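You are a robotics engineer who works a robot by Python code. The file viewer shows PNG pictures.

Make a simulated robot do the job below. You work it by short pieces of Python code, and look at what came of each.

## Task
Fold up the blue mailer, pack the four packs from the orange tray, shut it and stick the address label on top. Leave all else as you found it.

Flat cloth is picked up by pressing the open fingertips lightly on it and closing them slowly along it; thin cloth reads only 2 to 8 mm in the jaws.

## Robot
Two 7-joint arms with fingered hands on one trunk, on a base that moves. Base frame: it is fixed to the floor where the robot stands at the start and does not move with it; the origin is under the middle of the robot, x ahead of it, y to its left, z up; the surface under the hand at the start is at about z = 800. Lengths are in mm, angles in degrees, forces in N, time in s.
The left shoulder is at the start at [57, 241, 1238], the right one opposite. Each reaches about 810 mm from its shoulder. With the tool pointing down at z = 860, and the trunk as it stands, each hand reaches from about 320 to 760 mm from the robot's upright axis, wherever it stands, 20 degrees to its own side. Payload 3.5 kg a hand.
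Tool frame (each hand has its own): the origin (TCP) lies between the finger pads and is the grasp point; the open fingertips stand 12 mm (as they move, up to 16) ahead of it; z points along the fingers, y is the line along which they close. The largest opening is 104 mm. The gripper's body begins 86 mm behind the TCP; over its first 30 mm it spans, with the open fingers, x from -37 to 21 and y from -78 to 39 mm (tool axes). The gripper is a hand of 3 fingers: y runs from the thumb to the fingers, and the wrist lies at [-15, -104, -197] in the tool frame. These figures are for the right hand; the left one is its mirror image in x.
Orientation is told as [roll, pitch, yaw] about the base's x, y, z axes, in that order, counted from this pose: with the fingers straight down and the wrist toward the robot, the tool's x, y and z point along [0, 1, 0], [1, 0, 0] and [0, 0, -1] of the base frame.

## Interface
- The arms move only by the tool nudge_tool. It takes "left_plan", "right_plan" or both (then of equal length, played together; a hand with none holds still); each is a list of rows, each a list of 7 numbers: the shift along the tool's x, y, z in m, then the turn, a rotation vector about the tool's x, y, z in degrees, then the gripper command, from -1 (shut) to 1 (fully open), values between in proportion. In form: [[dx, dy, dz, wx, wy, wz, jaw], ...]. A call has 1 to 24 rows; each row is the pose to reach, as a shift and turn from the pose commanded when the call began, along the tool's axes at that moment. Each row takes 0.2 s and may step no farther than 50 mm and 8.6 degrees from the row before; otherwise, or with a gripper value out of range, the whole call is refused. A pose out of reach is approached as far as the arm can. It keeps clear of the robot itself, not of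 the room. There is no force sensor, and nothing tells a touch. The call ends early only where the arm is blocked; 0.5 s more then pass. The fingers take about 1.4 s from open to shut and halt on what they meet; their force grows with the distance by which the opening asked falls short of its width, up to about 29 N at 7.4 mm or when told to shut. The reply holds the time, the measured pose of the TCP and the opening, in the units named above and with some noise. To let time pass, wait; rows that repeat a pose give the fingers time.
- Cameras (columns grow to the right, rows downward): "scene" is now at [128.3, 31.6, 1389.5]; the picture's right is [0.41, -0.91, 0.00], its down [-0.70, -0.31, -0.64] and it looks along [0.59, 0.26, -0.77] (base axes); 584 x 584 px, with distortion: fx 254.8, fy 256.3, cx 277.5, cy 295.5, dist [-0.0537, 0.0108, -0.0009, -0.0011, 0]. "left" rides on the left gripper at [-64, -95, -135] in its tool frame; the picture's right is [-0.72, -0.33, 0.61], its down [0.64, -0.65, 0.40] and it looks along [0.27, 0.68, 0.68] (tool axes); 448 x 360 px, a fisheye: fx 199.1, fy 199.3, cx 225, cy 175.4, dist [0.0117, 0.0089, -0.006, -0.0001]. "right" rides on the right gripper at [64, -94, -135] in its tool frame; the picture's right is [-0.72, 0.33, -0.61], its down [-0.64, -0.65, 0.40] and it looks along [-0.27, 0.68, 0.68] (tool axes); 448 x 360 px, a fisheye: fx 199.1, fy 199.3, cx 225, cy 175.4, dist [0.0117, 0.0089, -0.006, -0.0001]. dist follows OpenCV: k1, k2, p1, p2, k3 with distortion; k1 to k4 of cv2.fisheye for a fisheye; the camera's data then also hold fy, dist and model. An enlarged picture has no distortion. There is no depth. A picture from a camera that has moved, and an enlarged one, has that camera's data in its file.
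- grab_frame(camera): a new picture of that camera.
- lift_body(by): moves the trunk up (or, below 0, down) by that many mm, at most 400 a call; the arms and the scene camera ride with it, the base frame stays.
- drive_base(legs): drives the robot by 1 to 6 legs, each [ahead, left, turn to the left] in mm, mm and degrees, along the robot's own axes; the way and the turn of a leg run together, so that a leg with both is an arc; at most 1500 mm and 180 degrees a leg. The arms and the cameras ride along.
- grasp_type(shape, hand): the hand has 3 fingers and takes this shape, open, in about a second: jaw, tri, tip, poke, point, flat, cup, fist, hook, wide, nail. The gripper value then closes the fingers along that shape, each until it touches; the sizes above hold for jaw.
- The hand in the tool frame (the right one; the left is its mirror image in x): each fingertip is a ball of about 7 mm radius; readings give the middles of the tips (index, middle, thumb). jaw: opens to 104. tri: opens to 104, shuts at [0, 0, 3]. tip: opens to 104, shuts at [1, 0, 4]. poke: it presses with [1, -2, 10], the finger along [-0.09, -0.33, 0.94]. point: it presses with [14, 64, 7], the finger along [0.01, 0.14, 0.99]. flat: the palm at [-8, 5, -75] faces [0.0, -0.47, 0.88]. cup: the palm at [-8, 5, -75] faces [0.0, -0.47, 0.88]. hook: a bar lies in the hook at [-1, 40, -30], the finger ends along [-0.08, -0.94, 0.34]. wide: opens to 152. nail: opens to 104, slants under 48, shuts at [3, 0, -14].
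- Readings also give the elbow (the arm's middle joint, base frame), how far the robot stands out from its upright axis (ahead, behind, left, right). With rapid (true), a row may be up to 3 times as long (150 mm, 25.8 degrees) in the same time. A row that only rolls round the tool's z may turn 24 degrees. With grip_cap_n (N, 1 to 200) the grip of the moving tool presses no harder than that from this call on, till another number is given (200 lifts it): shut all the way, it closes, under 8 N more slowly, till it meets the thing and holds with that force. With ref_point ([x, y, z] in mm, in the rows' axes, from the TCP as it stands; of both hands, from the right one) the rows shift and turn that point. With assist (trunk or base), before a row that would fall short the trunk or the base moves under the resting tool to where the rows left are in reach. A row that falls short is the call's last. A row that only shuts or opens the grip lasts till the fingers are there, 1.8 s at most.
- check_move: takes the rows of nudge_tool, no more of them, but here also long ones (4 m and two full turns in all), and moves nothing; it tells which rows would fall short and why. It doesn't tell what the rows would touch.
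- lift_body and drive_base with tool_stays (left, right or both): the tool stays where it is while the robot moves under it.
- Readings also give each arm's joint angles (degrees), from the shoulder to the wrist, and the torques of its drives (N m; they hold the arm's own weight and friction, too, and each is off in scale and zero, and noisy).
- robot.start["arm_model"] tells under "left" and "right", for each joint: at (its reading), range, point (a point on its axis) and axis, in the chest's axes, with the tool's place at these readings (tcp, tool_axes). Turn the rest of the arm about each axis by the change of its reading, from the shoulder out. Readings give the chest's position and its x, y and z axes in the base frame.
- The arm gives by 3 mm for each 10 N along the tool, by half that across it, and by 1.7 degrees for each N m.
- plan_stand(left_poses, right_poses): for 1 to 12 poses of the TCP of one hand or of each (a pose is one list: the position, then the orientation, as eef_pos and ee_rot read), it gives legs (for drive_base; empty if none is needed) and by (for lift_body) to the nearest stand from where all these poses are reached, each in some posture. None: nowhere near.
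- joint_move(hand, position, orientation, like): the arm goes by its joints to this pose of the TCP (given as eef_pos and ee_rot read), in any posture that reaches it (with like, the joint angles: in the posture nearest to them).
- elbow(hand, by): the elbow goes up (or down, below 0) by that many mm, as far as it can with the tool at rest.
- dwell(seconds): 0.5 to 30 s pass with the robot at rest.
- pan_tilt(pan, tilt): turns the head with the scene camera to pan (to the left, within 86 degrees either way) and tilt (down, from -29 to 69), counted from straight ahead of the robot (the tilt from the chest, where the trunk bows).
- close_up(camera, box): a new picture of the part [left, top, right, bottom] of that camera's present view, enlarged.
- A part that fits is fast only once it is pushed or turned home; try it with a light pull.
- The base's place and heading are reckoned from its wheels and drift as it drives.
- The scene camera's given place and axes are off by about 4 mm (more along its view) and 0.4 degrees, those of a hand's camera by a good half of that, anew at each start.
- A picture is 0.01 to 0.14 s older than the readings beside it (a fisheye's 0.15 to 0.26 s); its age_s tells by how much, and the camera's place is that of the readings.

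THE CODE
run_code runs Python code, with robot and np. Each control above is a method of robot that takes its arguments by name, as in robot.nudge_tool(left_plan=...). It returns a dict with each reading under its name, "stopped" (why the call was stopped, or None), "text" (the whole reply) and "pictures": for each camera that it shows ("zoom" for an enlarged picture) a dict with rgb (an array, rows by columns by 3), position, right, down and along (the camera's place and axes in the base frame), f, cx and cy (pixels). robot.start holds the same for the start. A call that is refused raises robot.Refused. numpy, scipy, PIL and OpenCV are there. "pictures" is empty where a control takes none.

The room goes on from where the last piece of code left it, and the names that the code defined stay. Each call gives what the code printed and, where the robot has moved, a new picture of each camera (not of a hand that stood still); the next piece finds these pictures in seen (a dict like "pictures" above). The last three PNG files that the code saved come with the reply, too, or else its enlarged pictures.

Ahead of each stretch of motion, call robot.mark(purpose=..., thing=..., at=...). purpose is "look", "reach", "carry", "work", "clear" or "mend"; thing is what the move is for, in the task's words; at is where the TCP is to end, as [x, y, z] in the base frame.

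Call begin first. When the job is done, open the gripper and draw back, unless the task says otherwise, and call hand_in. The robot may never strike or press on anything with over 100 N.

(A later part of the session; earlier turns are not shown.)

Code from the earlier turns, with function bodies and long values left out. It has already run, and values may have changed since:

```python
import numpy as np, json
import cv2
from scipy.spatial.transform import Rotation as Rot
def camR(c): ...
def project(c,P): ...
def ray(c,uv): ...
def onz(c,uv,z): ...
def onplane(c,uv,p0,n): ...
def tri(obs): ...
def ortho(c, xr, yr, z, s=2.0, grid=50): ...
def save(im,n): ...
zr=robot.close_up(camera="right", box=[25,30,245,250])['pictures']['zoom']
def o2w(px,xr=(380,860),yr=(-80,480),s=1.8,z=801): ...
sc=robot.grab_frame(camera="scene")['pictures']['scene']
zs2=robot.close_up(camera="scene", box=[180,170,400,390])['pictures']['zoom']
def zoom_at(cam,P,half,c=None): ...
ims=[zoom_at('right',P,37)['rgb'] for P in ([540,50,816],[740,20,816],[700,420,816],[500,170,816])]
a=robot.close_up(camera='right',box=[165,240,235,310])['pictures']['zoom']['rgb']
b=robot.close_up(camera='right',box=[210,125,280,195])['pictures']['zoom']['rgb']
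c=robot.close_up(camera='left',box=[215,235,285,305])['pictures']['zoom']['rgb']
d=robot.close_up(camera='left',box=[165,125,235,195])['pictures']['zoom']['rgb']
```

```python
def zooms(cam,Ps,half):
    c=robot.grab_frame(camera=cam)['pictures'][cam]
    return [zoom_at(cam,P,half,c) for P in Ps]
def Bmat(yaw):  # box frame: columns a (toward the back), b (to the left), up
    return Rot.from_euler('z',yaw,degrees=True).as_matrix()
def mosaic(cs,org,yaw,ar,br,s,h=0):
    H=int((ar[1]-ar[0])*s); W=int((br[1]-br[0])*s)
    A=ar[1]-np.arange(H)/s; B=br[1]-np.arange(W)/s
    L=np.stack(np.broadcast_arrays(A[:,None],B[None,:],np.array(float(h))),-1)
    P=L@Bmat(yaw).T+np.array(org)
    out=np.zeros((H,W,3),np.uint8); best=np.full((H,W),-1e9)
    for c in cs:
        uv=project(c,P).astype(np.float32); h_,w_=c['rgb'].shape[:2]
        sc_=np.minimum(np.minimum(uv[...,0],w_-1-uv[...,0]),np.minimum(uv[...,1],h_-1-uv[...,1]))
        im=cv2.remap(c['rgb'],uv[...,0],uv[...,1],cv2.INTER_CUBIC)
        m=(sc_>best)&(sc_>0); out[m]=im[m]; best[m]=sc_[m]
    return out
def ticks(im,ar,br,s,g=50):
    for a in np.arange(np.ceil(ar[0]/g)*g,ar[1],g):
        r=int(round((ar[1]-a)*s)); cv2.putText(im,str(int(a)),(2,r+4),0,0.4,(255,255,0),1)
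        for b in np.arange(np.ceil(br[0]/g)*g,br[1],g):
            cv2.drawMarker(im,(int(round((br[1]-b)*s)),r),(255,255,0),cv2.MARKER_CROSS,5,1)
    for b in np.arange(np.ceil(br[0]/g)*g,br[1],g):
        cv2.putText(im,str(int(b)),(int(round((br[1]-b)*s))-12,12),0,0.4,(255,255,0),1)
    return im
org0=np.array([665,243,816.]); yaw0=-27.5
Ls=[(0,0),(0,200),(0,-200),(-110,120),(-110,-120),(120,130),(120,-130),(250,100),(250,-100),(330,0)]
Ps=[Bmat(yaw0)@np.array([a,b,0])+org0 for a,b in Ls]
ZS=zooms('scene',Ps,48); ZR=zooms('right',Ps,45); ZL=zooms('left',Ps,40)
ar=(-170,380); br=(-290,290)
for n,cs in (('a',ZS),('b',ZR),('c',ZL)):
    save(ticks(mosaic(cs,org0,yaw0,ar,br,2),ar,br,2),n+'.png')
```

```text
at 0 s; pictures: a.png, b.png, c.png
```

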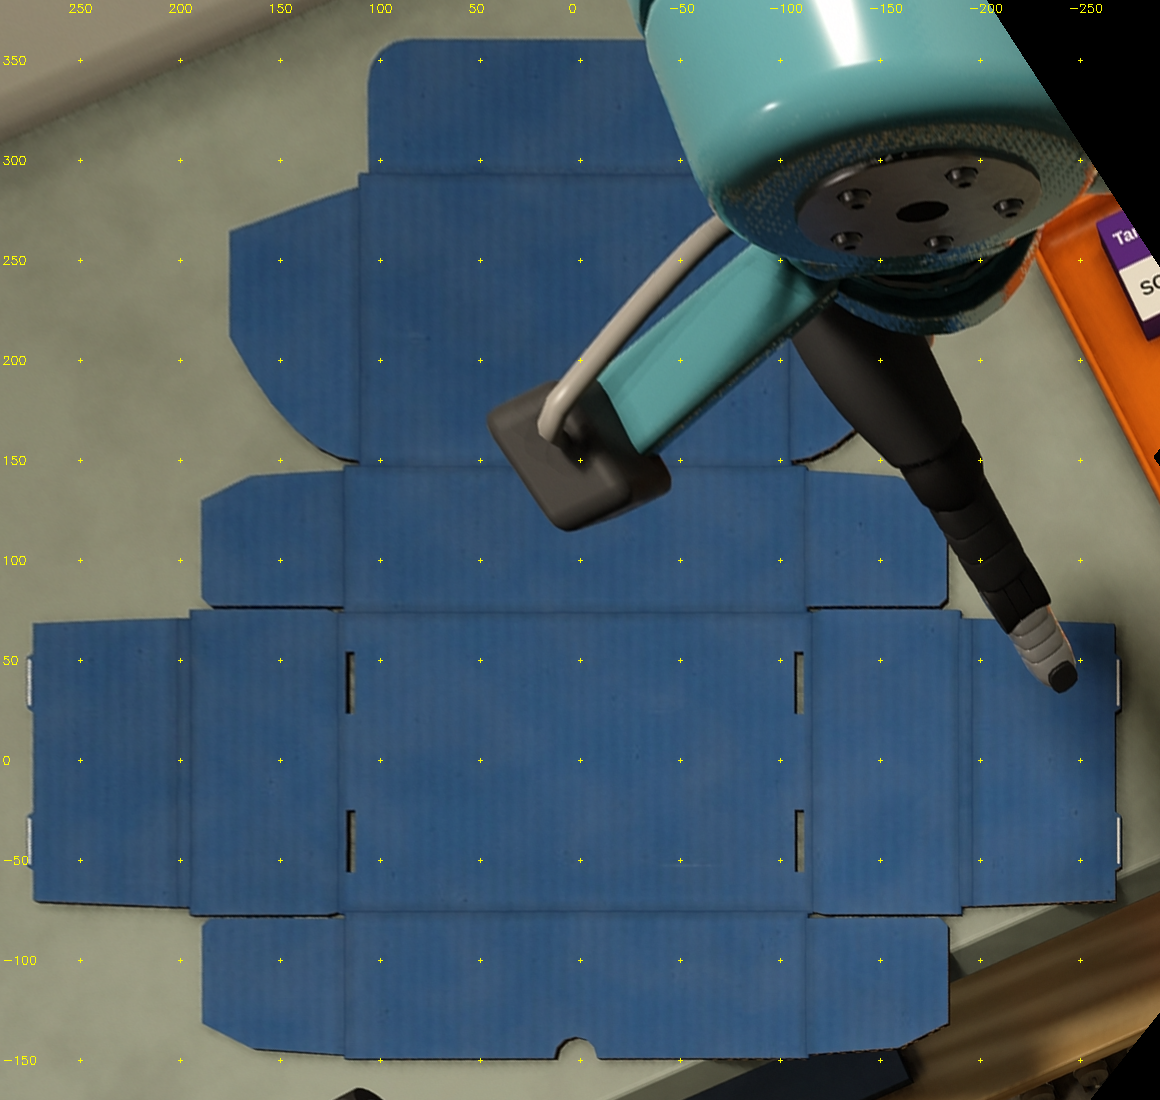

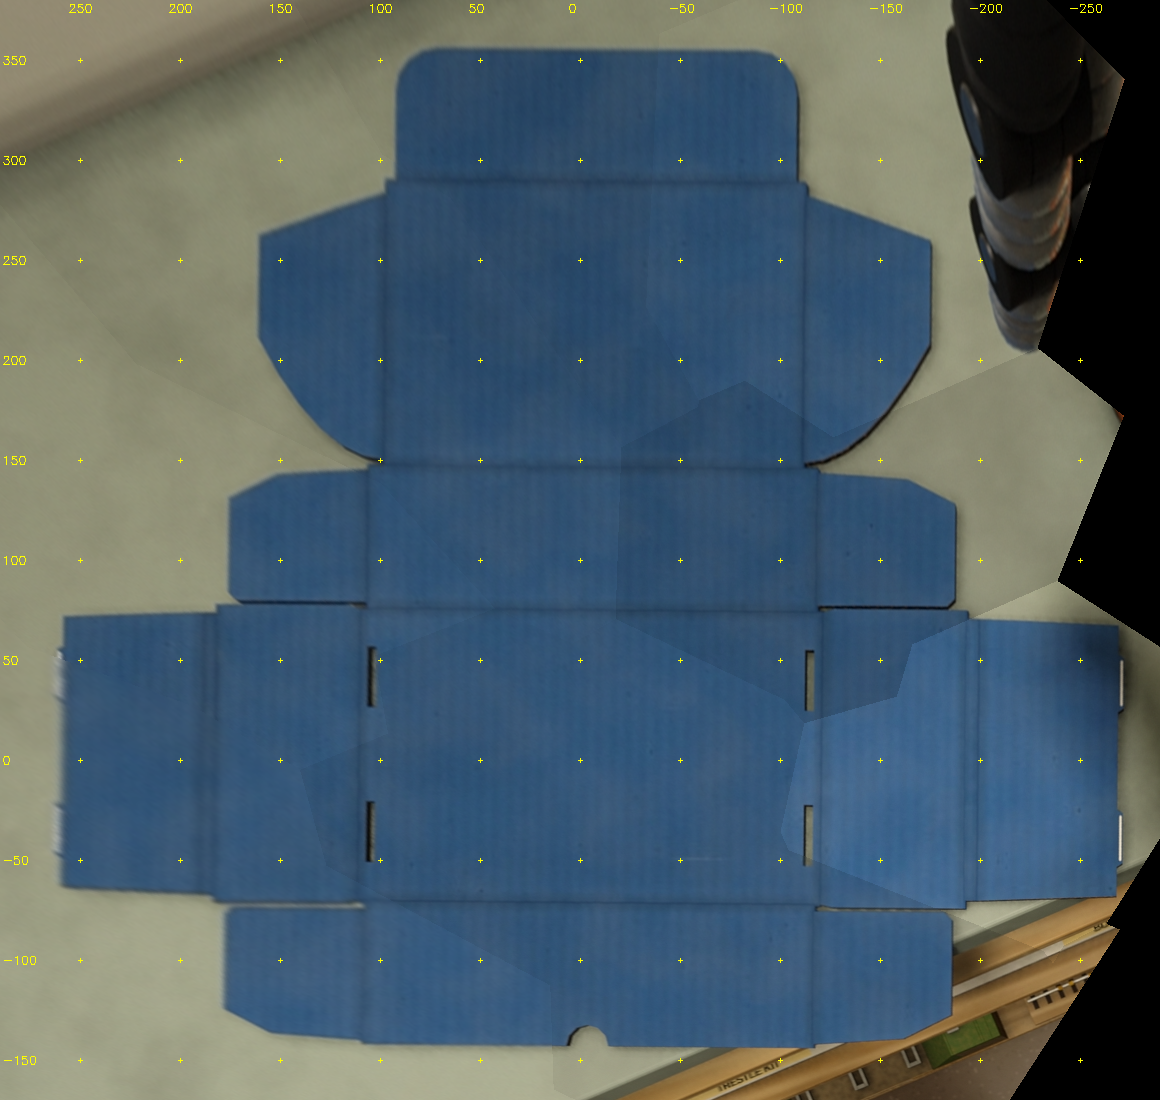

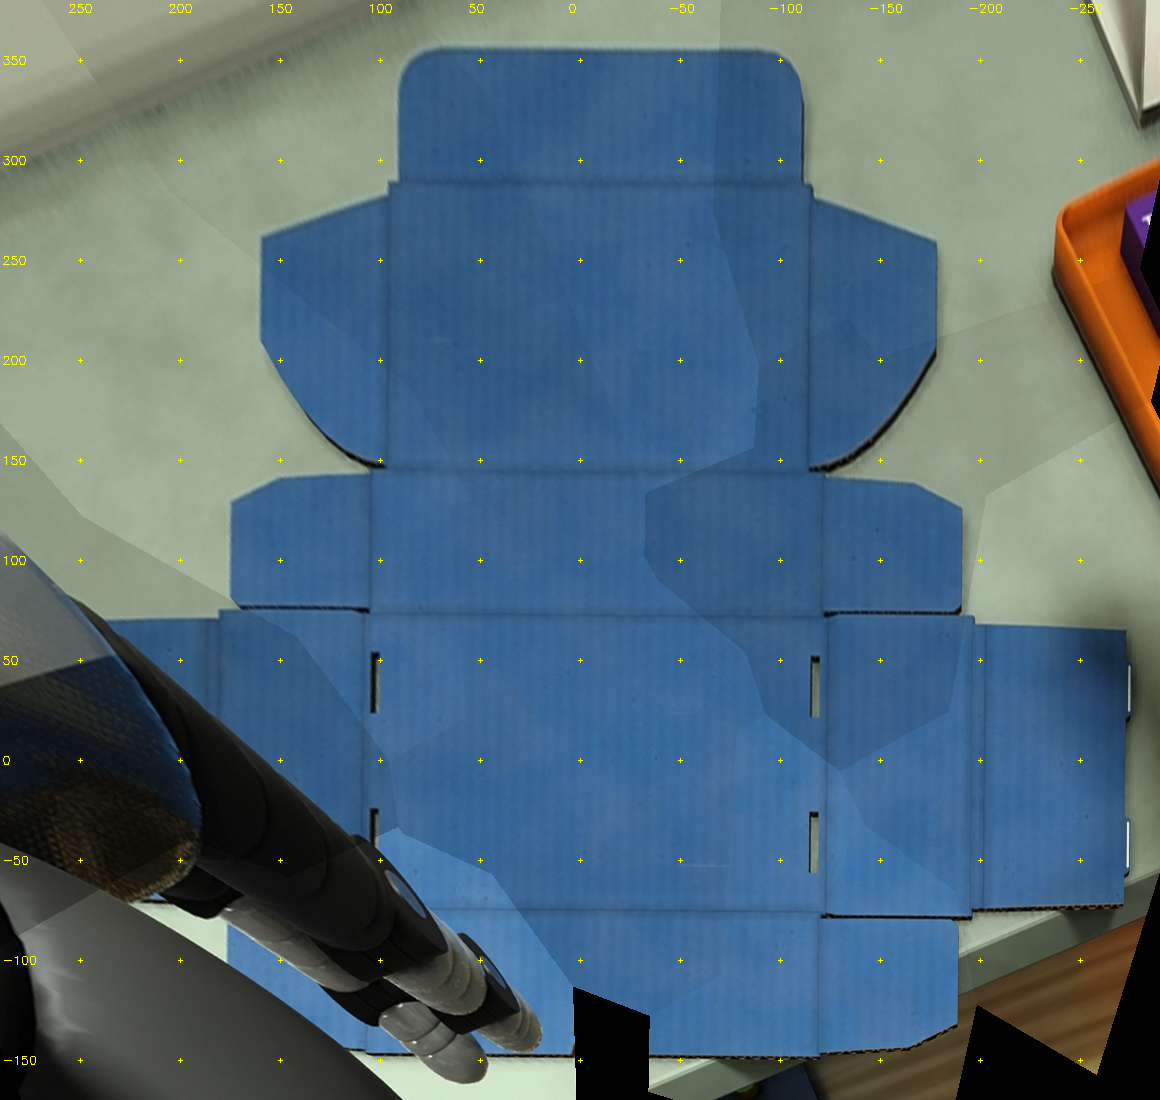

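```python
from scipy.optimize import least_squares
obs0={'s':{('inB',1):(33.5,624),('inF',1):(33.5,901),('inB',-1):(1115,625),('inF',-1):(1115,900),('ouB',1):(190,610),('ouF',1):(190,914),('ouB',-1):(962,611),('ouF',-1):(962,914),('eB',1):(202,501),('eF',1):(202.5,1023),('eF',-1):(949,1024),('fw',1):(344.5,1058),('fw',-1):(807,1058),('d1',1):(230,232),('d2',1):(230,336),('lid',1):(359,174),('sB',1):(350,682.5),('sF',1):(350.5,841),('sB',-1):(799.5,682.5),('sF',-1):(799.5,841)},
'r':{('inB',1):(64,617),('inF',1):(61,886),('inB',-1):(1118,627),('inF',-1):(1116,897),('ouB',1):(216,604.5),('ouF',1):(214,902),('ouB',-1):(968,611.5),('ouF',-1):(966,908),('eB',1):(229,498),('eB',-1):(956,505),('eF',1):(224,1008),('eF',-1):(952,1015),('fw',1):(361,1042),('fw',-1):(815,1047),('d1',1):(260,236),('d2',1):(259,336),('d1',-1):(931,241),('d2',-1):(931,345),('lid',1):(386,179),('lid',-1):(808,184),('sB',1):(372,677),('sF',1):(370.5,831.5),('sB',-1):(810,681),('sF',-1):(808.5,835.5)},
'l':{('inB',-1):(1126,631),('inF',-1):(1123,904),('ouB',1):(219,610),('ouB',-1):(974,616),('ouF',-1):(971,916),('eB',1):(231,502),('eB',-1):(962,508),('eF',-1):(958,1023),('fw',-1):(819,1056),('d1',1):(262,238),('d2',1):(261,340),('d1',-1):(937,242),('d2',-1):(936,347),('lid',1):(389,182),('lid',-1):(812,185),('sB',1):(375,683),('sB',-1):(815,686.5),('sF',-1):(814,842.5)}}
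cams0={'s':ZS[0],'r':ZR[0],'l':ZL[0]}
names=['inB','ouB','eB','fw','d1','d2','lid','sB']
init={'inB':(68,266),'ouB':(75,190),'eB':(129,184),'fw':(-146,114),'d1':(262,168),'d2':(210,168),'lid':(290,106),'sB':(39,110)}
def modelpt(m,k,sg):
    if k in m: a,b=m[k]
    else: a,b=m[k[:-1]+'B']; a=-a
    return np.array([a,b*sg,0])
def resid(x):
    org=x[:3]; yaw=x[3]; m={n:x[4+2*i:6+2*i] for i,n in enumerate(names)}; o=4+2*len(names); r=[]
    for j,cn in enumerate('srl'):
        c=cams0[cn]; d=x[o+6*j:o+6*j+6]; Rc=camR(c); pos=np.array(c['position'])
        pos2=pos+Rc.T@d[:3]; dR=Rot.from_rotvec(Rc.T@np.radians(d[3:])).as_matrix()
        sp=np.array([3,3,5.]) if cn=='s' else np.array([1.8,1.8,2.8]); sr=0.3 if cn=='s' else 0.22
        r+=list(d[:3]/sp)+list(d[3:]/sr)
        for (k,sg),(px,py) in obs0[cn].items():
            Pw=Bmat(yaw0)@np.array([380-py/2,290-px/2,0])+org0
            v=dR@(Pw-pos); Q=pos2+v*(org[2]-pos2[2])/v[2]
            r+=list((Q-(Bmat(yaw)@modelpt(m,k,sg)+org))[:2]/0.5)
    return np.array(r)
x0=np.r_[org0,yaw0,np.ravel([init[n] for n in names]),np.zeros(18)]
s=least_squares(resid,x0); x=s.x; cov=np.linalg.inv(s.jac.T@s.jac)
print(x[:4].round(2),np.sqrt(np.diag(cov))[:4].round(2)); print({n:x[4+2*i:6+2*i].round(1) for i,n in enumerate(names)}); print(x[20:].reshape(3,6).round(2)); print(np.sqrt(np.mean(s.fun**2)))
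print({k:np.round(cams0[k]['position'],1) for k in cams0})
```

```text
[668.47 240.4  810.07 -27.88] [4.05 1.78 3.85 0.14]
{'inB': array([ 69.1, 269.5]), 'ouB': array([ 76. , 192.3]), 'eB': array([130.6, 186. ]), 'fw': array([-147.7,  115.6]), 'd1': array([265.2, 171.7]), 'd2': array([212.9, 171.8]), 'lid': array([294.2, 107.7]), 'sB': array([ 39.6, 112. ])}
[[-0.6   1.07  5.54 -0.12  0.45  0.27]
 [ 1.4   0.65 -2.26  0.07  0.01 -0.15]
 [-0.57  0.4   2.19 -0.15 -0.12 -0.08]]
0.5455566870212057
{'s': array([ 128.3,   31.6, 1389.5]), 'r': array([ 398.5,   79.2, 1156.4]), 'l': array([ 270.9,  224.9, 1082.6])}
at 0 s; pictures: none, as the robot has not moved
```

```python
xBA=x.copy()
CAMOFF={'scene':xBA[20:26].copy(),'right':xBA[26:32].copy(),'left':xBA[32:38].copy()}
def fix(c,name):
    c=dict(c); d=CAMOFF[name]; Rc=camR(c); dR=Rot.from_rotvec(Rc.T@np.radians(d[3:])).as_matrix()
    c['position']=np.array(c['position'])+Rc.T@d[:3]
    for k in ('right','down','along'): c[k]=dR@np.array(c[k])
    c['name']=name
    return c
AM=robot.start['arm_model']
R0=np.array([[0,1,0],[1,0,0],[0,0,-1.]]).T
def rpy2R(r): return Rot.from_euler('xyz',r,degrees=True).as_matrix()@R0
def R2rpy(R): return Rot.from_matrix(R@R0.T).as_euler('xyz',degrees=True)
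def rodr(a,t):
    K=np.array([[0,-a[2],a[1]],[a[2],0,-a[0]],[-a[1],a[0],0]]); return np.eye(3)+np.sin(t)*K+(1-np.cos(t))*K@K
AMn={h:dict(at=np.array(AM[h]['at']),pt=np.array(AM[h]['point']),ax=np.array(AM[h]['axis'])/np.linalg.norm(AM[h]['axis'],axis=1,keepdims=True),tcp=np.array(AM[h]['tcp']),T=np.array(AM[h]['tool_axes']).T,rg=np.array(AM[h]['range'])) for h in AM}
def fk(h,q):
    m=AMn[h]; R=np.eye(3); t=np.zeros(3); P=[];A=[]
    for i in range(7):
        P.append(R@m['pt'][i]+t); A.append(R@m['ax'][i])
        Ri=rodr(m['ax'][i],np.radians(q[i]-m['at'][i])); t=t+R@(m['pt'][i]-Ri@m['pt'][i]); R=R@Ri
    return R@m['tcp']+t,R@m['T'],np.array(P),np.array(A)
def jac(h,q):
    p,R,P,A=fk(h,q); return np.vstack([np.cross(A,p-P).T,A.T]),p,R
def ik(h,p,R,q0,it=80):
    m=AMn[h]; q=np.array(q0,float); lo,hi=m['rg'].T; mid=(lo+hi)/2; w=(hi-lo)/2
    for k in range(it):
        J,pp,RR=jac(h,q); e=np.r_[p-pp,200*Rot.from_matrix(R@RR.T).as_rotvec()]; J=J.copy(); J[3:]*=200
        Ji=J.T@np.linalg.inv(J@J.T+100*np.eye(6)); dq=Ji@e
        u=(q-mid)/w; g=-0.15*np.sign(u)*np.abs(u)**5
        if k<it-10: dq=dq+(np.eye(7)-np.linalg.pinv(J)@J)@g
        n=np.abs(dq).max(); dq*=min(1,0.3/max(n,1e-9)); q=np.clip(q+np.degrees(dq),lo,hi)
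        if n<2e-4: break
    J,pp,RR=jac(h,q)
    return q,np.linalg.norm(p-pp)+np.degrees(np.linalg.norm(Rot.from_matrix(R@RR.T).as_rotvec())),np.minimum(q-lo,hi-q).min()
st=robot.start
Cp=np.array(st['chest position']); CR=np.array(st['chest axes']).T
for h in ('left','right'):
    p,R,P,A=fk(h,st[h+'_joint angles']); print(h,(CR@p+Cp).round(1),st[h+'_eef_pos'],[(R.T@(k-p)).round(0) for k in P[4:]],(R.T@A[6]).round(2),(R.T@A[5]).round(2))
# bench edge
for cn,cs in (('scene',[robot.close_up(camera='scene',box=[195,260,425,400])['pictures']['zoom']]),('right',[robot.close_up(camera='right',box=[10,90,320,345])['pictures']['zoom']])):
    cs=[fix(c,cn) for c in cs]
    save(ticks(mosaic(cs,[0,0,807.3],0,(420,600),(-420,620),1.2),(420,600),(-420,620),1.2),cn+'.png')
```

```text
left [366.  290.8 945.8] [366.4, 292.4, 946.3] [array([  89., -231.,  -78.]), array([  15., -104., -197.]), array([  15.,  -71., -153.])] [ 0.  -0.6 -0.8] [-0.92 -0.31  0.24]
right [ 492.4   12.8 1021.3] [493.0, 12.9, 1021.3] [array([-197., -115., -146.]), array([ -15., -104., -197.]), array([ -15.,  -71., -153.])] [-0.   0.6  0.8] [ 0.21 -0.78  0.59]
at 0 s; pictures: scene.png, right.png
```

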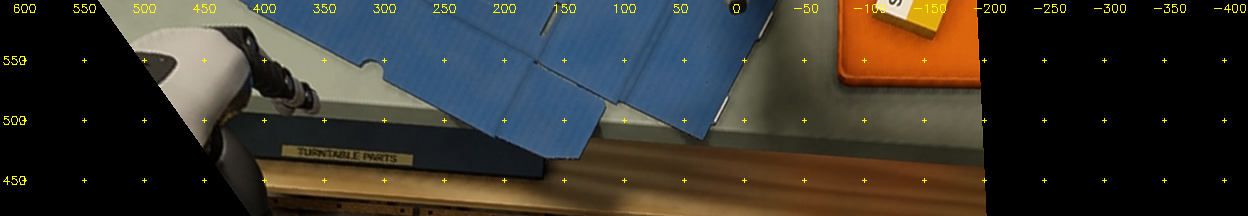

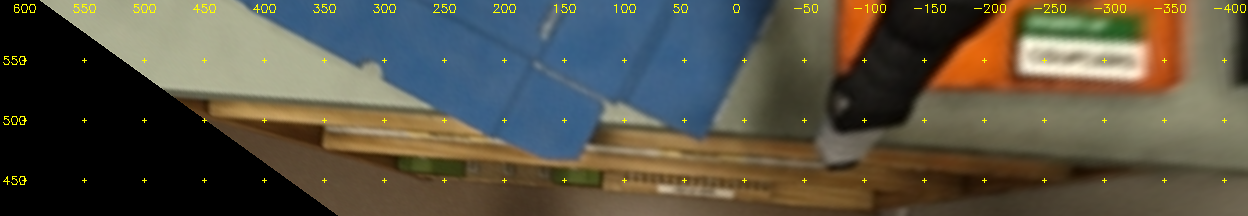

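```python
def Rx(d): return Rot.from_euler('x',d,degrees=True).as_matrix()
def Ry(d): return Rot.from_euler('y',d,degrees=True).as_matrix()
def Rz(d): return Rot.from_euler('z',d,degrees=True).as_matrix()
def Rzy(z,y):
    z=np.array(z,float); z/=np.linalg.norm(z); y=np.array(y,float); y=y-z*(y@z); y/=np.linalg.norm(y); return np.c_[np.cross(y,z),y,z]
def tipF(h,w=104): return np.array([-2.5 if h=='right' else 2.5,w/2+7,3.5])
def tipT(h,w=104): return np.array([0,-w/2-7.5,2.])
def at(tip,P,R): return (np.array(P,float)-R@tip,R)
L_,R_='left','right'
key={}
key['R hold45']=(R_,(np.array([-30,-60,13.]),Rz(45)@R0))
key['R hold45 tilt']=(R_,(np.array([-33,-60,13.]),Ry(-15)@Rz(45)@R0))
key['R hold90']=(R_,(np.array([10,-50,13.]),Rz(90)@R0))
key['R hold70']=(R_,(np.array([10,-50,13.]),Rz(65)@R0))
Rl=Rz(20)@Rzy([0,-np.cos(.32),-np.sin(.32)],[0,0,-1])
key['L lid0']=(L_,at(tipF(L_),[205,140,18],Rl))
key['L lid0 r30']=(L_,at(tipF(L_),[205,140,18],Ry(-30)@Rl))
key['L lid45']=(L_,at(tipF(L_),[75+100,140,90],Ry(-45)@Rl))
key['L lid90']=(L_,at(tipF(L_),[85,140,135],Ry(-90)@Rl))
key['L lid115']=(L_,at(tipF(L_),[25,140,125],Ry(-95)@Rl))
Re=Rx(-50)@R0
key['L bear0']=(L_,at(tipF(L_),[95,166,40],Re))
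key['L bear1']=(L_,at(tipF(L_),[25,100,40],Re))
Rs=Ry(-55)@Rz(-90)@R0
key['L front0']=(L_,at(tipF(L_),[-135,0,-25],Rs))
key['L front0 y30']=(L_,at(tipF(L_),[-135,0,-25],Rz(-30)@Ry(-55)@Rz(-60)@R0))
key['L front0 th']=(L_,at(tipT(L_),[-135,70,-25],Rz(-35)@Ry(-50)@R0))
key['L front1']=(L_,at(tipF(L_),[-60,0,55],Ry(-25)@Rz(-90)@R0))
key['L side0']=(L_,at(tipF(L_),[-55,235,-25],Rs))
key['L side90']=(L_,at(tipF(L_),[-20,125,125],Ry(-20)@Rz(-90)@R0))
key['L side180']=(L_,at(tipF(L_),[0,60,85],Rz(-90)@R0))
key['L pinch']=(L_,(np.array([0,113,25.]),Rz(-90)@R0))
rng=np.random.default_rng(0)
def solveall(h,p,R,n=10):
    sols=[]; lo,hi=AMn[h]['rg'].T
    seeds=[AMn[h]['at'],[20,40,-20,110,0,-60,0],[20,40,-20,110,-120,60,-100],[20,40,-20,110,120,60,100]]+[lo+(hi-lo)*rng.uniform(.15,.85,7) for _ in range(n-4)]
    for s in seeds:
        q,e,m=ik(h,p,R,s,50)
        if e<1: sols.append((m,q))
    return sorted(sols,key=lambda t:-t[0])
for D in (340,400):
    print('D',D)
    for k,(h,(p,R)) in key.items():
        pw=p+np.array([D+30,0,807]); s=solveall(h,CR.T@(pw-Cp),CR.T@R,6)
        w=pw+R@np.array([-15 if h==R_ else 15,-104,-197])
        print(f'{k:14s} wrist',w.round(0),[(round(m),q.round(0).astype(int).tolist()) for m,q in s[:1]+[t for t in s if t[1][5]*s[0][1][5]<0][:1]])
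```

```text
D 340
R hold45       wrist [ 277. -144. 1017.] [(21, [11, 26, -43, 123, 18, -70, 7]), (3, [49, 41, -88, 123, -161, 58, -133])]
R hold45 tilt  wrist [ 225. -144.  994.] [(17, [-1, 26, -43, 127, 0, -57, 5])]
R hold90       wrist [ 395. -154. 1017.] [(43, [38, 30, -57, 101, 66, -65, -40]), (25, [19, 8, -25, 101, -134, 90, 123])]
R hold70       wrist [ 350. -151. 1017.] [(33, [26, 28, -48, 111, 42, -65, -13]), (24, [77, 36, -112, 111, -140, 32, -146])]
L lid0         wrist [ 516.  266. 1043.] [(49, [50, 31, -48, 73, -105, 66, -48]), (41, [79, 38, -101, 73, 110, -39, 131])]
L lid0 r30     wrist [415. 266. 984.] [(36, [23, 30, -30, 93, -128, 44, -59]), (30, [16, 7, -2, 93, 42, -64, 99])]
L lid45        wrist [ 349.  266. 1009.] [(31, [5, 8, -1, 112, 44, -56, 95]), (28, [6, 19, -10, 112, -136, 48, -74])]
L lid90        wrist [237. 266. 883.] [(39, [12, 50, -63, 105, -116, -44, -104]), (39, [4, 47, -51, 105, 55, 38, 81])]
L lid115       wrist [183. 266. 854.] [(41, [8, 51, -69, 103, -122, -56, -106]), (41, [-3, 47, -53, 103, 47, 49, 81])]
L bear0        wrist [302. 328. 966.] [(33, [-7, 21, 1, 111, 63, -53, 12]), (33, [13, 59, -45, 111, -124, 14, -128])]
L bear1        wrist [232. 262. 966.] [(20, [-19, 19, -7, 124, 49, -46, 21]), (20, [-12, 40, -24, 124, -142, 30, -132])]
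L front0       wrist [ 78. 163. 907.] [(24, [-20, 36, -55, 120, -53, -24, -10]), (20, [-29, 29, -43, 120, 144, 15, 146])]
L front0 y30   wrist [131. 230. 839.] [(41, [-12, 40, -51, 103, -11, 18, -28]), (34, [33, 45, -113, 103, -105, -40, 87])]
L front0 th    wrist [ 95. 186. 876.] [(31, [-33, 21, -29, 113, 0, 18, -4])]
L front1       wrist [ 237.  163. 1049.] [(8, [-4, 18, -30, 136, -153, 76, 122]), (8, [13, 37, -50, 136, 27, -64, -34])]
L side0        wrist [158. 398. 907.] [(34, [12, 76, -77, 110, -111, -28, 87]), (34, [-32, 62, -19, 110, 7, 13, -42])]
L side90       wrist [ 293.  288. 1125.] [(7, [24, 66, -37, 137, 69, -55, -42])]
L side180      wrist [ 382.  223. 1092.] [(28, [41, 44, -51, 116, 77, -70, -37])]
L pinch        wrist [ 385.  217. 1029.] [(37, [35, 41, -53, 107, 72, -65, -44])]
D 400
R hold45       wrist [ 337. -144. 1017.] [(31, [20, 24, -43, 113, 25, -68, 4]), (12, [60, 38, -92, 113, -152, 50, -135])]
R hold45 tilt  wrist [ 285. -144.  994.] [(26, [9, 24, -42, 118, 8, -56, 3])]
R hold90       wrist [ 455. -154. 1017.] [(48, [46, 25, -57, 86, 72, -65, -49]), (39, [79, 29, -108, 86, -75, 33, 132])]
R hold70       wrist [ 410. -151. 1017.] [(47, [35, 24, -49, 97, 49, -63, -19]), (22, [89, 27, -125, 97, -126, 18, -150])]
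L lid0         wrist [ 576.  266. 1043.] [(44, [73, 25, -85, 46, 110, -52, 117]), (43, [61, 20, -50, 47, -100, 66, -61])]
L lid0 r30     wrist [475. 266. 984.] [(49, [69, 40, -98, 77, -107, 10, -36]), (45, [50, 37, -64, 77, 70, -26, 127])]
L lid45        wrist [ 409.  266. 1009.] [(34, [80, 48, -113, 99, -30, -20, -116]), (32, [19, 25, -20, 99, -132, 41, -69])]
L lid90        wrist [297. 266. 883.] [(48, [24, 47, -67, 96, -114, -42, -99]), (48, [15, 43, -53, 96, 55, 35, 87])]
L lid115       wrist [243. 266. 854.] [(47, [19, 48, -73, 97, 62, 54, 78]), (45, [18, 48, -70, 97, -119, -53, -102])]
L bear0        wrist [362. 328. 966.] [(44, [6, 24, -6, 100, 65, -51, 14]), (34, [33, 57, -61, 100, -107, 12, -138])]
L bear1        wrist [292. 262. 966.] [(29, [-7, 18, -9, 115, 50, -49, 23]), (29, [-2, 33, -22, 115, -133, 36, -141])]
L front0       wrist [138. 163. 907.] [(26, [0, 40, -67, 118, -45, -30, -4]), (12, [-14, 33, -49, 118, 152, 21, 150])]
L front0 y30   wrist [191. 230. 839.] [(45, [1, 41, -57, 99, -5, 17, -25]), (20, [-22, 8, -10, 99, 94, -49, -152])]
L front0 th    wrist [155. 186. 876.] [(34, [-21, 24, -33, 110, 20, 13, -16])]
L front1       wrist [ 297.  163. 1049.] [(18, [27, 38, -55, 126, 36, -59, -33]), (4, [80, 41, -115, 126, -160, 37, -161])]
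L side0        wrist [218. 398. 907.] [(39, [35, 73, -94, 105, -109, -25, 93]), (39, [-11, 64, -35, 105, 11, 11, -39])]
L side90       wrist [ 353.  288. 1125.] [(20, [59, 66, -71, 124, 78, -45, -44])]
L side180      wrist [ 442.  223. 1092.] [(43, [57, 43, -65, 101, 87, -64, -44])]
L pinch        wrist [ 445.  217. 1029.] [(48, [43, 35, -54, 93, 78, -67, -52]), (42, [59, 41, -78, 93, -90, 52, 130])]
at 0 s; pictures: none, as the robot has not moved
```

```python
ST={}; CMD={}; JAW={'left':1.0,'right':1.0}
def upd(r,sync=()):
    global ST
    if 'left_eef_pos' in r: ST=r
    for h in sync: CMD[h]=meas(h)
    return r
def meas(h): return np.array(ST[h+'_eef_pos'],float),rpy2R(ST[h+'_ee_rot'])
def brief(hs=('left','right')):
    for h in hs:
        p,R=meas(h); pc,Rc=CMD[h]
        print(h,'pos',p.round(1),'rot',ST[h+'_ee_rot'],'w',ST[h+'_grip_width'],'err',(p-pc).round(1),np.degrees(Rot.from_matrix(R@Rc.T).as_rotvec()).round(1),'q',np.round(ST[h+'_joint angles']).astype(int).tolist())
    print('t',ST['t'],'stopped',ST['stopped'])
robot.mark(purpose="reach",thing="blue mailer",at=[603,292,1021])
r=upd(robot.drive_base(legs=[[100,283,-4.2]]),('left','right'))
r=upd(robot.pan_tilt(pan=0,tilt=52),('left','right'))
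print(r['text'])
```

```text
t: 3.6
left_eef_pos: [495.9, 548.3, 945.5]
left_ee_rot: [0.0, 0.0, -3.8]
left_grip_width: 103.7
left_shape: jaw
left_fingertips: [[-5.3, 58.1, 2.9], [10.7, 59.4, 3.5], [0.7, -58.9, 1.9]]
left_joint angles: [-1.0, 32.4, 4.8, 143.8, 26.5, -95.9, 23.1]
left_joint torques: [3.89, 5.33, 3.0, 3.43, -0.2, 0.57, 0.05]
left_elbow: [193.3, 683.5, 980.9]
right_eef_pos: [604.7, 262.1, 1021.4]
right_ee_rot: [0.1, 0.0, -3.8]
right_grip_width: 103.9
right_shape: jaw
right_fingertips: [[5.7, 58.1, 3.2], [-11.3, 58.8, 3.5], [-0.1, -59.0, 1.0]]
right_joint angles: [77.4, 10.8, -73.6, 102.2, -143.3, 100.6, -102.3]
right_joint torques: [14.88, -1.3, 4.42, 1.42, -0.66, -0.22, 0.03]
right_elbow: [440.1, -10.5, 1149.7]
trunk travel left (down, up): [-334.0, 420.0]
robot x, y, heading: [111.1, 284.0, -4.1]
stands out: [569.0, 240.0, 476.0, 327.0]
chest position: [147.8, 280.6, 1239.1]
chest axes: [[0.9926, -0.0665, -0.1017], [0.0668, 0.9978, 0.0], [0.1015, -0.0068, 0.9948]]
head pan, tilt: [0.1, 52.1]
at 4 s; pictures: scene, right, left
```

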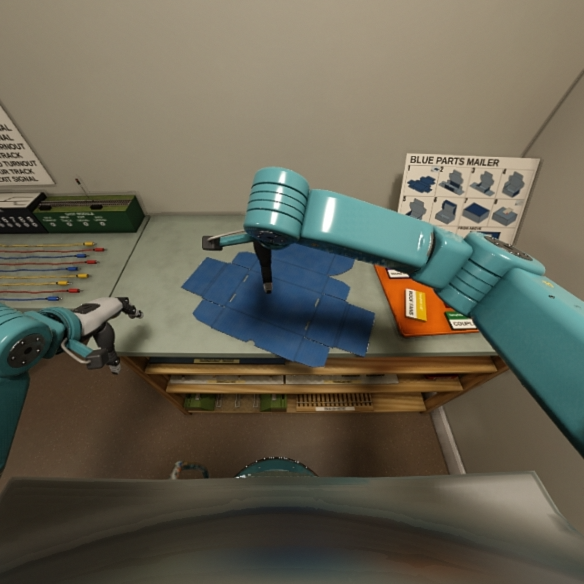

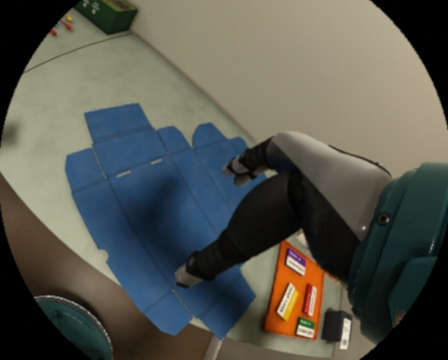

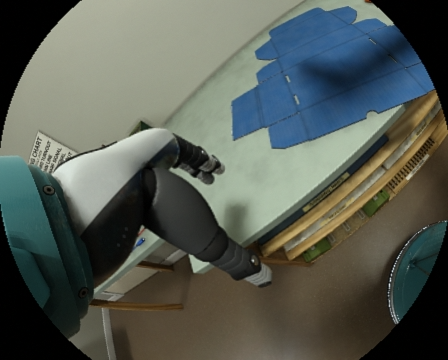

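```python
a=robot.close_up(camera='scene',box=[395,148,475,228])['pictures']['zoom']['rgb']
b=robot.close_up(camera='scene',box=[455,160,540,245])['pictures']['zoom']['rgb']
save(np.hstack([a,b]),'p.png')
org1=xBA[:3].copy(); yaw1=xBA[3]
Ps=[Bmat(yaw1)@np.array([a,b,0])+org1 for a,b in Ls]
ZS1=zooms('scene',Ps,48); ZR1=zooms('right',Ps,45); ZL1=zooms('left',Ps,40)
ar=(-160,160); br=(-290,290)
save(np.vstack([ticks(mosaic([fix(c,n) for c in cs],org1,yaw1,ar,br,2),ar,br,2) for n,cs in (('scene',ZS1),('right',ZR1))]),'a.png')
save(ticks(mosaic([fix(c,'left') for c in ZL1],org1,yaw1,ar,br,2),ar,br,2),'b.png')
```

```text
at 4 s; pictures: p.png, a.png, b.png
```

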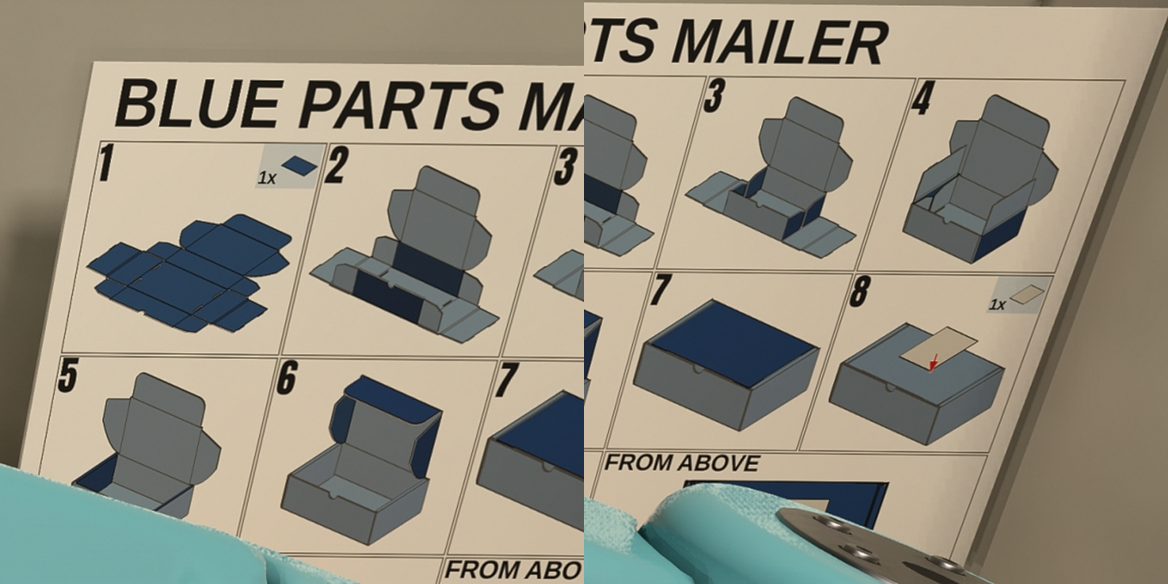

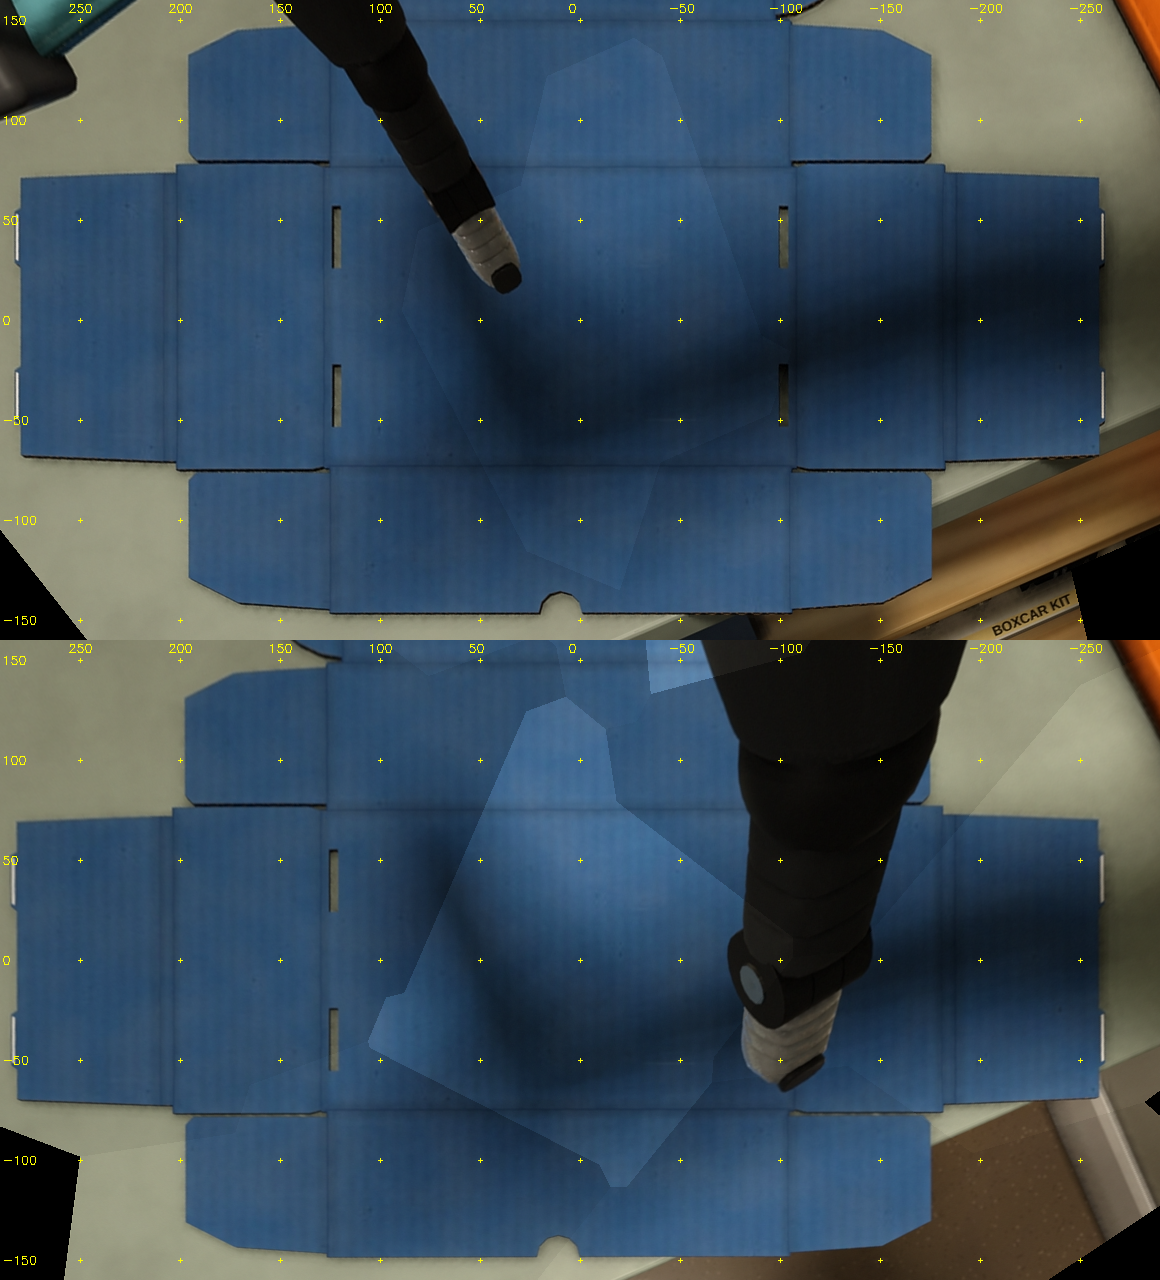

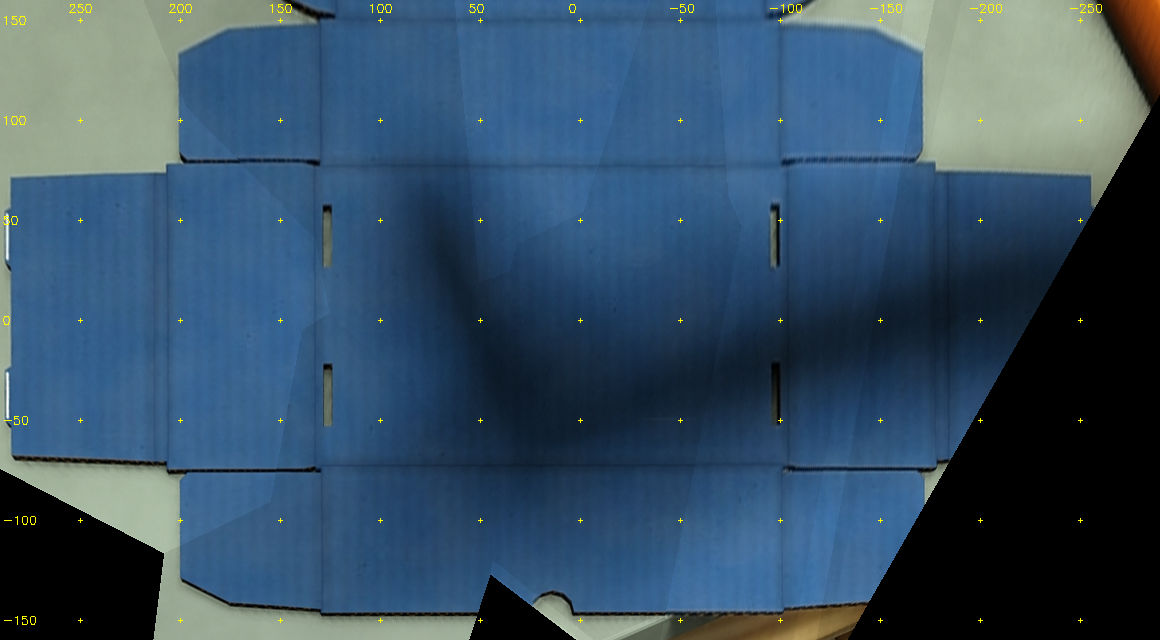

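```python
obs1={'s':{('inB',1):(21.5,179),('inF',1):(21.5,456),('inB',-1):(1098.5,178),('inF',-1):(1098.5,455.5),('ouB',1):(176.5,165),('ouF',1):(176.5,469),('ouB',-1):(944.5,165),('ouF',-1):(944.5,469),('eB',1):(188.5,56),('eB',-1):(931,56),('eF',1):(189,577),('eF',-1):(931,578),('fw',1):(330,613),('fw',-1):(791,613),('sB',1):(336.5,237),('sF',1):(336.5,395.5),('sB',-1):(783.5,237),('sF',-1):(783.5,395.5)},
'r':{k:(v[0],v[1]-640) for k,v in {('inB',1):(17,823),('inF',1):(17,1100),('inB',-1):(1098.5,820),('inF',-1):(1098.5,1097.5),('ouB',1):(173,808),('ouF',1):(173.5,1113),('ouB',-1):(942.5,807),('ouF',-1):(943,1111.5),('eB',1):(185,698),('eF',1):(186,1221),('eF',-1):(930.5,1220),('fw',1):(327,1257),('fw',-1):(789,1257),('sB',1):(333.5,880.5),('sF',1):(334,1039.5)}.items()},
'l':{('inB',1):(11,179),('inF',1):(12,457),('inB',-1):(1091,176),('ouB',1):(167,164),('ouF',1):(167.5,469.5),('ouB',-1):(935,162),('ouF',-1):(936,467),('eB',1):(179,54),('eB',-1):(922,52),('eF',1):(181,578),('fw',1):(321.5,613),('fw',-1):(783,611),('sB',1):(327,236),('sF',1):(327.5,395),('sB',-1):(775,235),('sF',-1):(775.5,394)}}
FULL={'s':'scene','r':'right','l':'left'}
cams1={'s':ZS1[0],'r':ZR1[0],'l':ZL1[0]}
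OB=[]  # (set, cam letter, raw camera, key, ray in camera axes)
for cn in 'srl':
    c=cams0[cn]
    for k,(px,py) in obs0[cn].items():
        OB.append((0,cn,c,k,camR(c)@(Bmat(yaw0)@np.array([380-py/2,290-px/2,0])+org0-c['position'])))
    c=cams1[cn]; cf=fix(c,FULL[cn])
    for k,(px,py) in obs1[cn].items():
        OB.append((1,cn,c,k,camR(cf)@(Bmat(yaw1)@np.array([160-py/2,290-px/2,0])+org1-cf['position'])))
def resid2(x):
    m={n:x[4+2*i:6+2*i] for i,n in enumerate(names)}; r=[]
    orgs=[x[:3],np.r_[x[38:40],x[2]]]; yaws=[x[3],x[40]]
    for j,cn in enumerate('srl'):
        d=x[20+6*j:26+6*j]; r+=list(d[:3]/(np.array([3,3,5.]) if cn=='s' else np.array([1.8,1.8,2.8])))+list(d[3:]/(0.3 if cn=='s' else 0.22))
    r+=list(x[41:]/np.tile([.4,.4,.4,.05,.05,.05],6))
    for s_,cn,c,(k,sg),v in OB:
        j='srl'.index(cn); d=x[20+6*j:26+6*j]+x[41+18*s_+6*j:47+18*s_+6*j]; Rc=camR(c)
        pos=c['position']+Rc.T@d[:3]; w=Rc.T@(v+np.cross(np.radians(d[3:]),v)); Q=pos+w*(x[2]-pos[2])/w[2]
        r+=list((Q-(Bmat(yaws[s_])@modelpt(m,k,sg)+orgs[s_]))[:2]/0.4)
    return np.array(r)
s=least_squares(resid2,np.r_[xBA,xBA[:2],xBA[3],np.zeros(36)]); x=s.x; cov=np.linalg.inv(s.jac.T@s.jac)
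print(x[:4].round(2),x[38:41].round(2),np.sqrt(np.diag(cov))[[2,38,39,40]].round(2)); print({n:x[4+2*i:6+2*i].round(1) for i,n in enumerate(names)}); print(x[20:38].reshape(3,6).round(2)); print(np.sqrt(np.mean(s.fun**2)))
xB2=x.copy()
```

```text
[669.37 240.63 808.57 -27.87] [675.15 249.99 -27.79] [3.16 2.68 1.62 0.13]
{'inB': array([ 69.5, 271. ]), 'ouB': array([ 76.4, 193.1]), 'eB': array([131.2, 186.8]), 'fw': array([-148.7,  116.1]), 'd1': array([266.5, 172.5]), 'd2': array([214. , 172.7]), 'lid': array([295.7, 108.3]), 'sB': array([ 39.8, 112.5])}
[[-1.06  1.19  2.63 -0.15  0.41  0.23]
 [ 1.67  0.87 -1.99  0.09 -0.01 -0.14]
 [-0.11  1.29  0.87 -0.16 -0.05 -0.02]]
0.6502438234410914
at 4 s; pictures: none, as the robot has not moved
```

```python
CAMOFF={'scene':xB2[20:26].copy(),'right':xB2[26:32].copy(),'left':xB2[32:38].copy()}
ZB=808.6; TH=2.6
BOX=dict(o=np.array([675.15,250.0,ZB]),yaw=-27.8)
def bp(v,B=None): B=B or BOX; return B['o']+Rz(B['yaw'])@np.array(v,float)
def bR(R,B=None): B=B or BOX; return Rz(B['yaw'])@R
def bpose(pr,B=None): return bp(pr[0],B),bR(pr[1],B)
def tob(P,B=None): B=B or BOX; return (np.array(P,float)-B['o'])@Rz(B['yaw'])
def chest(): return np.array(ST['chest position']),np.array(ST['chest axes']).T
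def ikw(h,p,R,q0=None):
    Cp,CR=chest(); return ik(h,CR.T@(p-Cp),CR.T@R,ST[h+'_joint angles'] if q0 is None else q0)
# level the three tips
tips=np.array(ST['right_fingertips']); n=np.cross(tips[0]-tips[2],tips[1]-tips[2]); n/=np.linalg.norm(n)*np.sign(n[2]); print(n)
lev=Rot.align_vectors([[0,0,1]],[n])[0].as_matrix()
Rh=Rz(63)@R0@lev
hold=at(tips[2],[-62,-90,7],Rh); print([ (hold[0]+Rh@t).round(1) for t in tips])
p,R=bpose((hold[0]+[0,0,62],Rh)); q,e,m=ikw(R_,p,R,[35,24,-49,97,49,-63,-19]); print(p,R2rpy(R),q.round(),e,m)
robot.mark(purpose="reach",thing="blue mailer",at=bp(hold[0]).tolist())
r=upd(robot.joint_move(hand='right',position=p.tolist(),orientation=R2rpy(R).tolist(),like=q.tolist()),('right',))
brief(); print(ST['right_joint torques'],ST['right_fingertips'],ST['chest position'])
```

```text
[ 0.01683349 -0.01961485  0.99966589]
[array([-14.,  17.,   7.]), array([1.5, 9.9, 7. ]), array([-62., -90.,   7.])]
[626.44448605 233.39876897 879.75525883] [-0.96471924 -1.12392033 35.20946255] [ 49.  18. -57.  93.  33. -66.  18.] 8.932775763904987e-07 40.98902195736554
left pos [495.9 548.3 945.5] rot [0.0, 0.0, -3.8] w 103.7 err [0. 0. 0.] [0. 0. 0.] q [-1, 32, 5, 144, 26, -96, 23]
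right pos [625.5 234.5 878.8] rot [-1.0, -1.2, 35.3] w 103.6 err [0. 0. 0.] [0. 0. 0.] q [49, 17, -56, 92, 33, -67, 17]
t 8.7 stopped None
[13.81, -0.67, 3.19, 4.6, -0.06, 0.48, 0.01] [[5.7, 58.1, 3.2], [-11.3, 58.8, 3.5], [-0.1, -59.0, 1.0]] [147.9, 280.6, 1238.9]
at 9 s; pictures: scene, right
```

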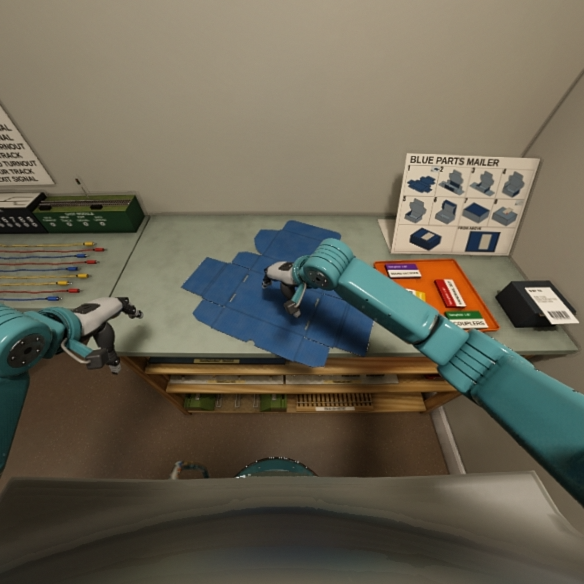

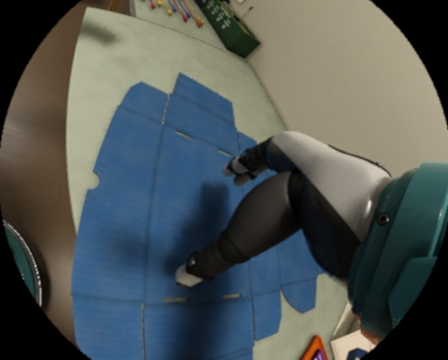

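```python
a=robot.close_up(camera='scene',box=[395,200,460,265])['pictures']['zoom']['rgb']
b=robot.close_up(camera='scene',box=[450,200,520,270])['pictures']['zoom']['rgb']
save(np.hstack([a,b])[150:560],'p.png')
Ps=[bp([a,b,0]) for a,b in [(0,0),(0,200),(-60,-200),(-110,120),(-110,-120),(-110,0),(50,110),(0,-115),(60,-160)]]
ZR2=zooms('right',Ps,50)
ar=(-160,160); br=(-290,290)
save(ticks(mosaic([fix(c,'right') for c in ZR2],BOX['o'],BOX['yaw'],ar,br,2),ar,br,2),'b.png')
```

```text
at 9 s; pictures: p.png, b.png
```

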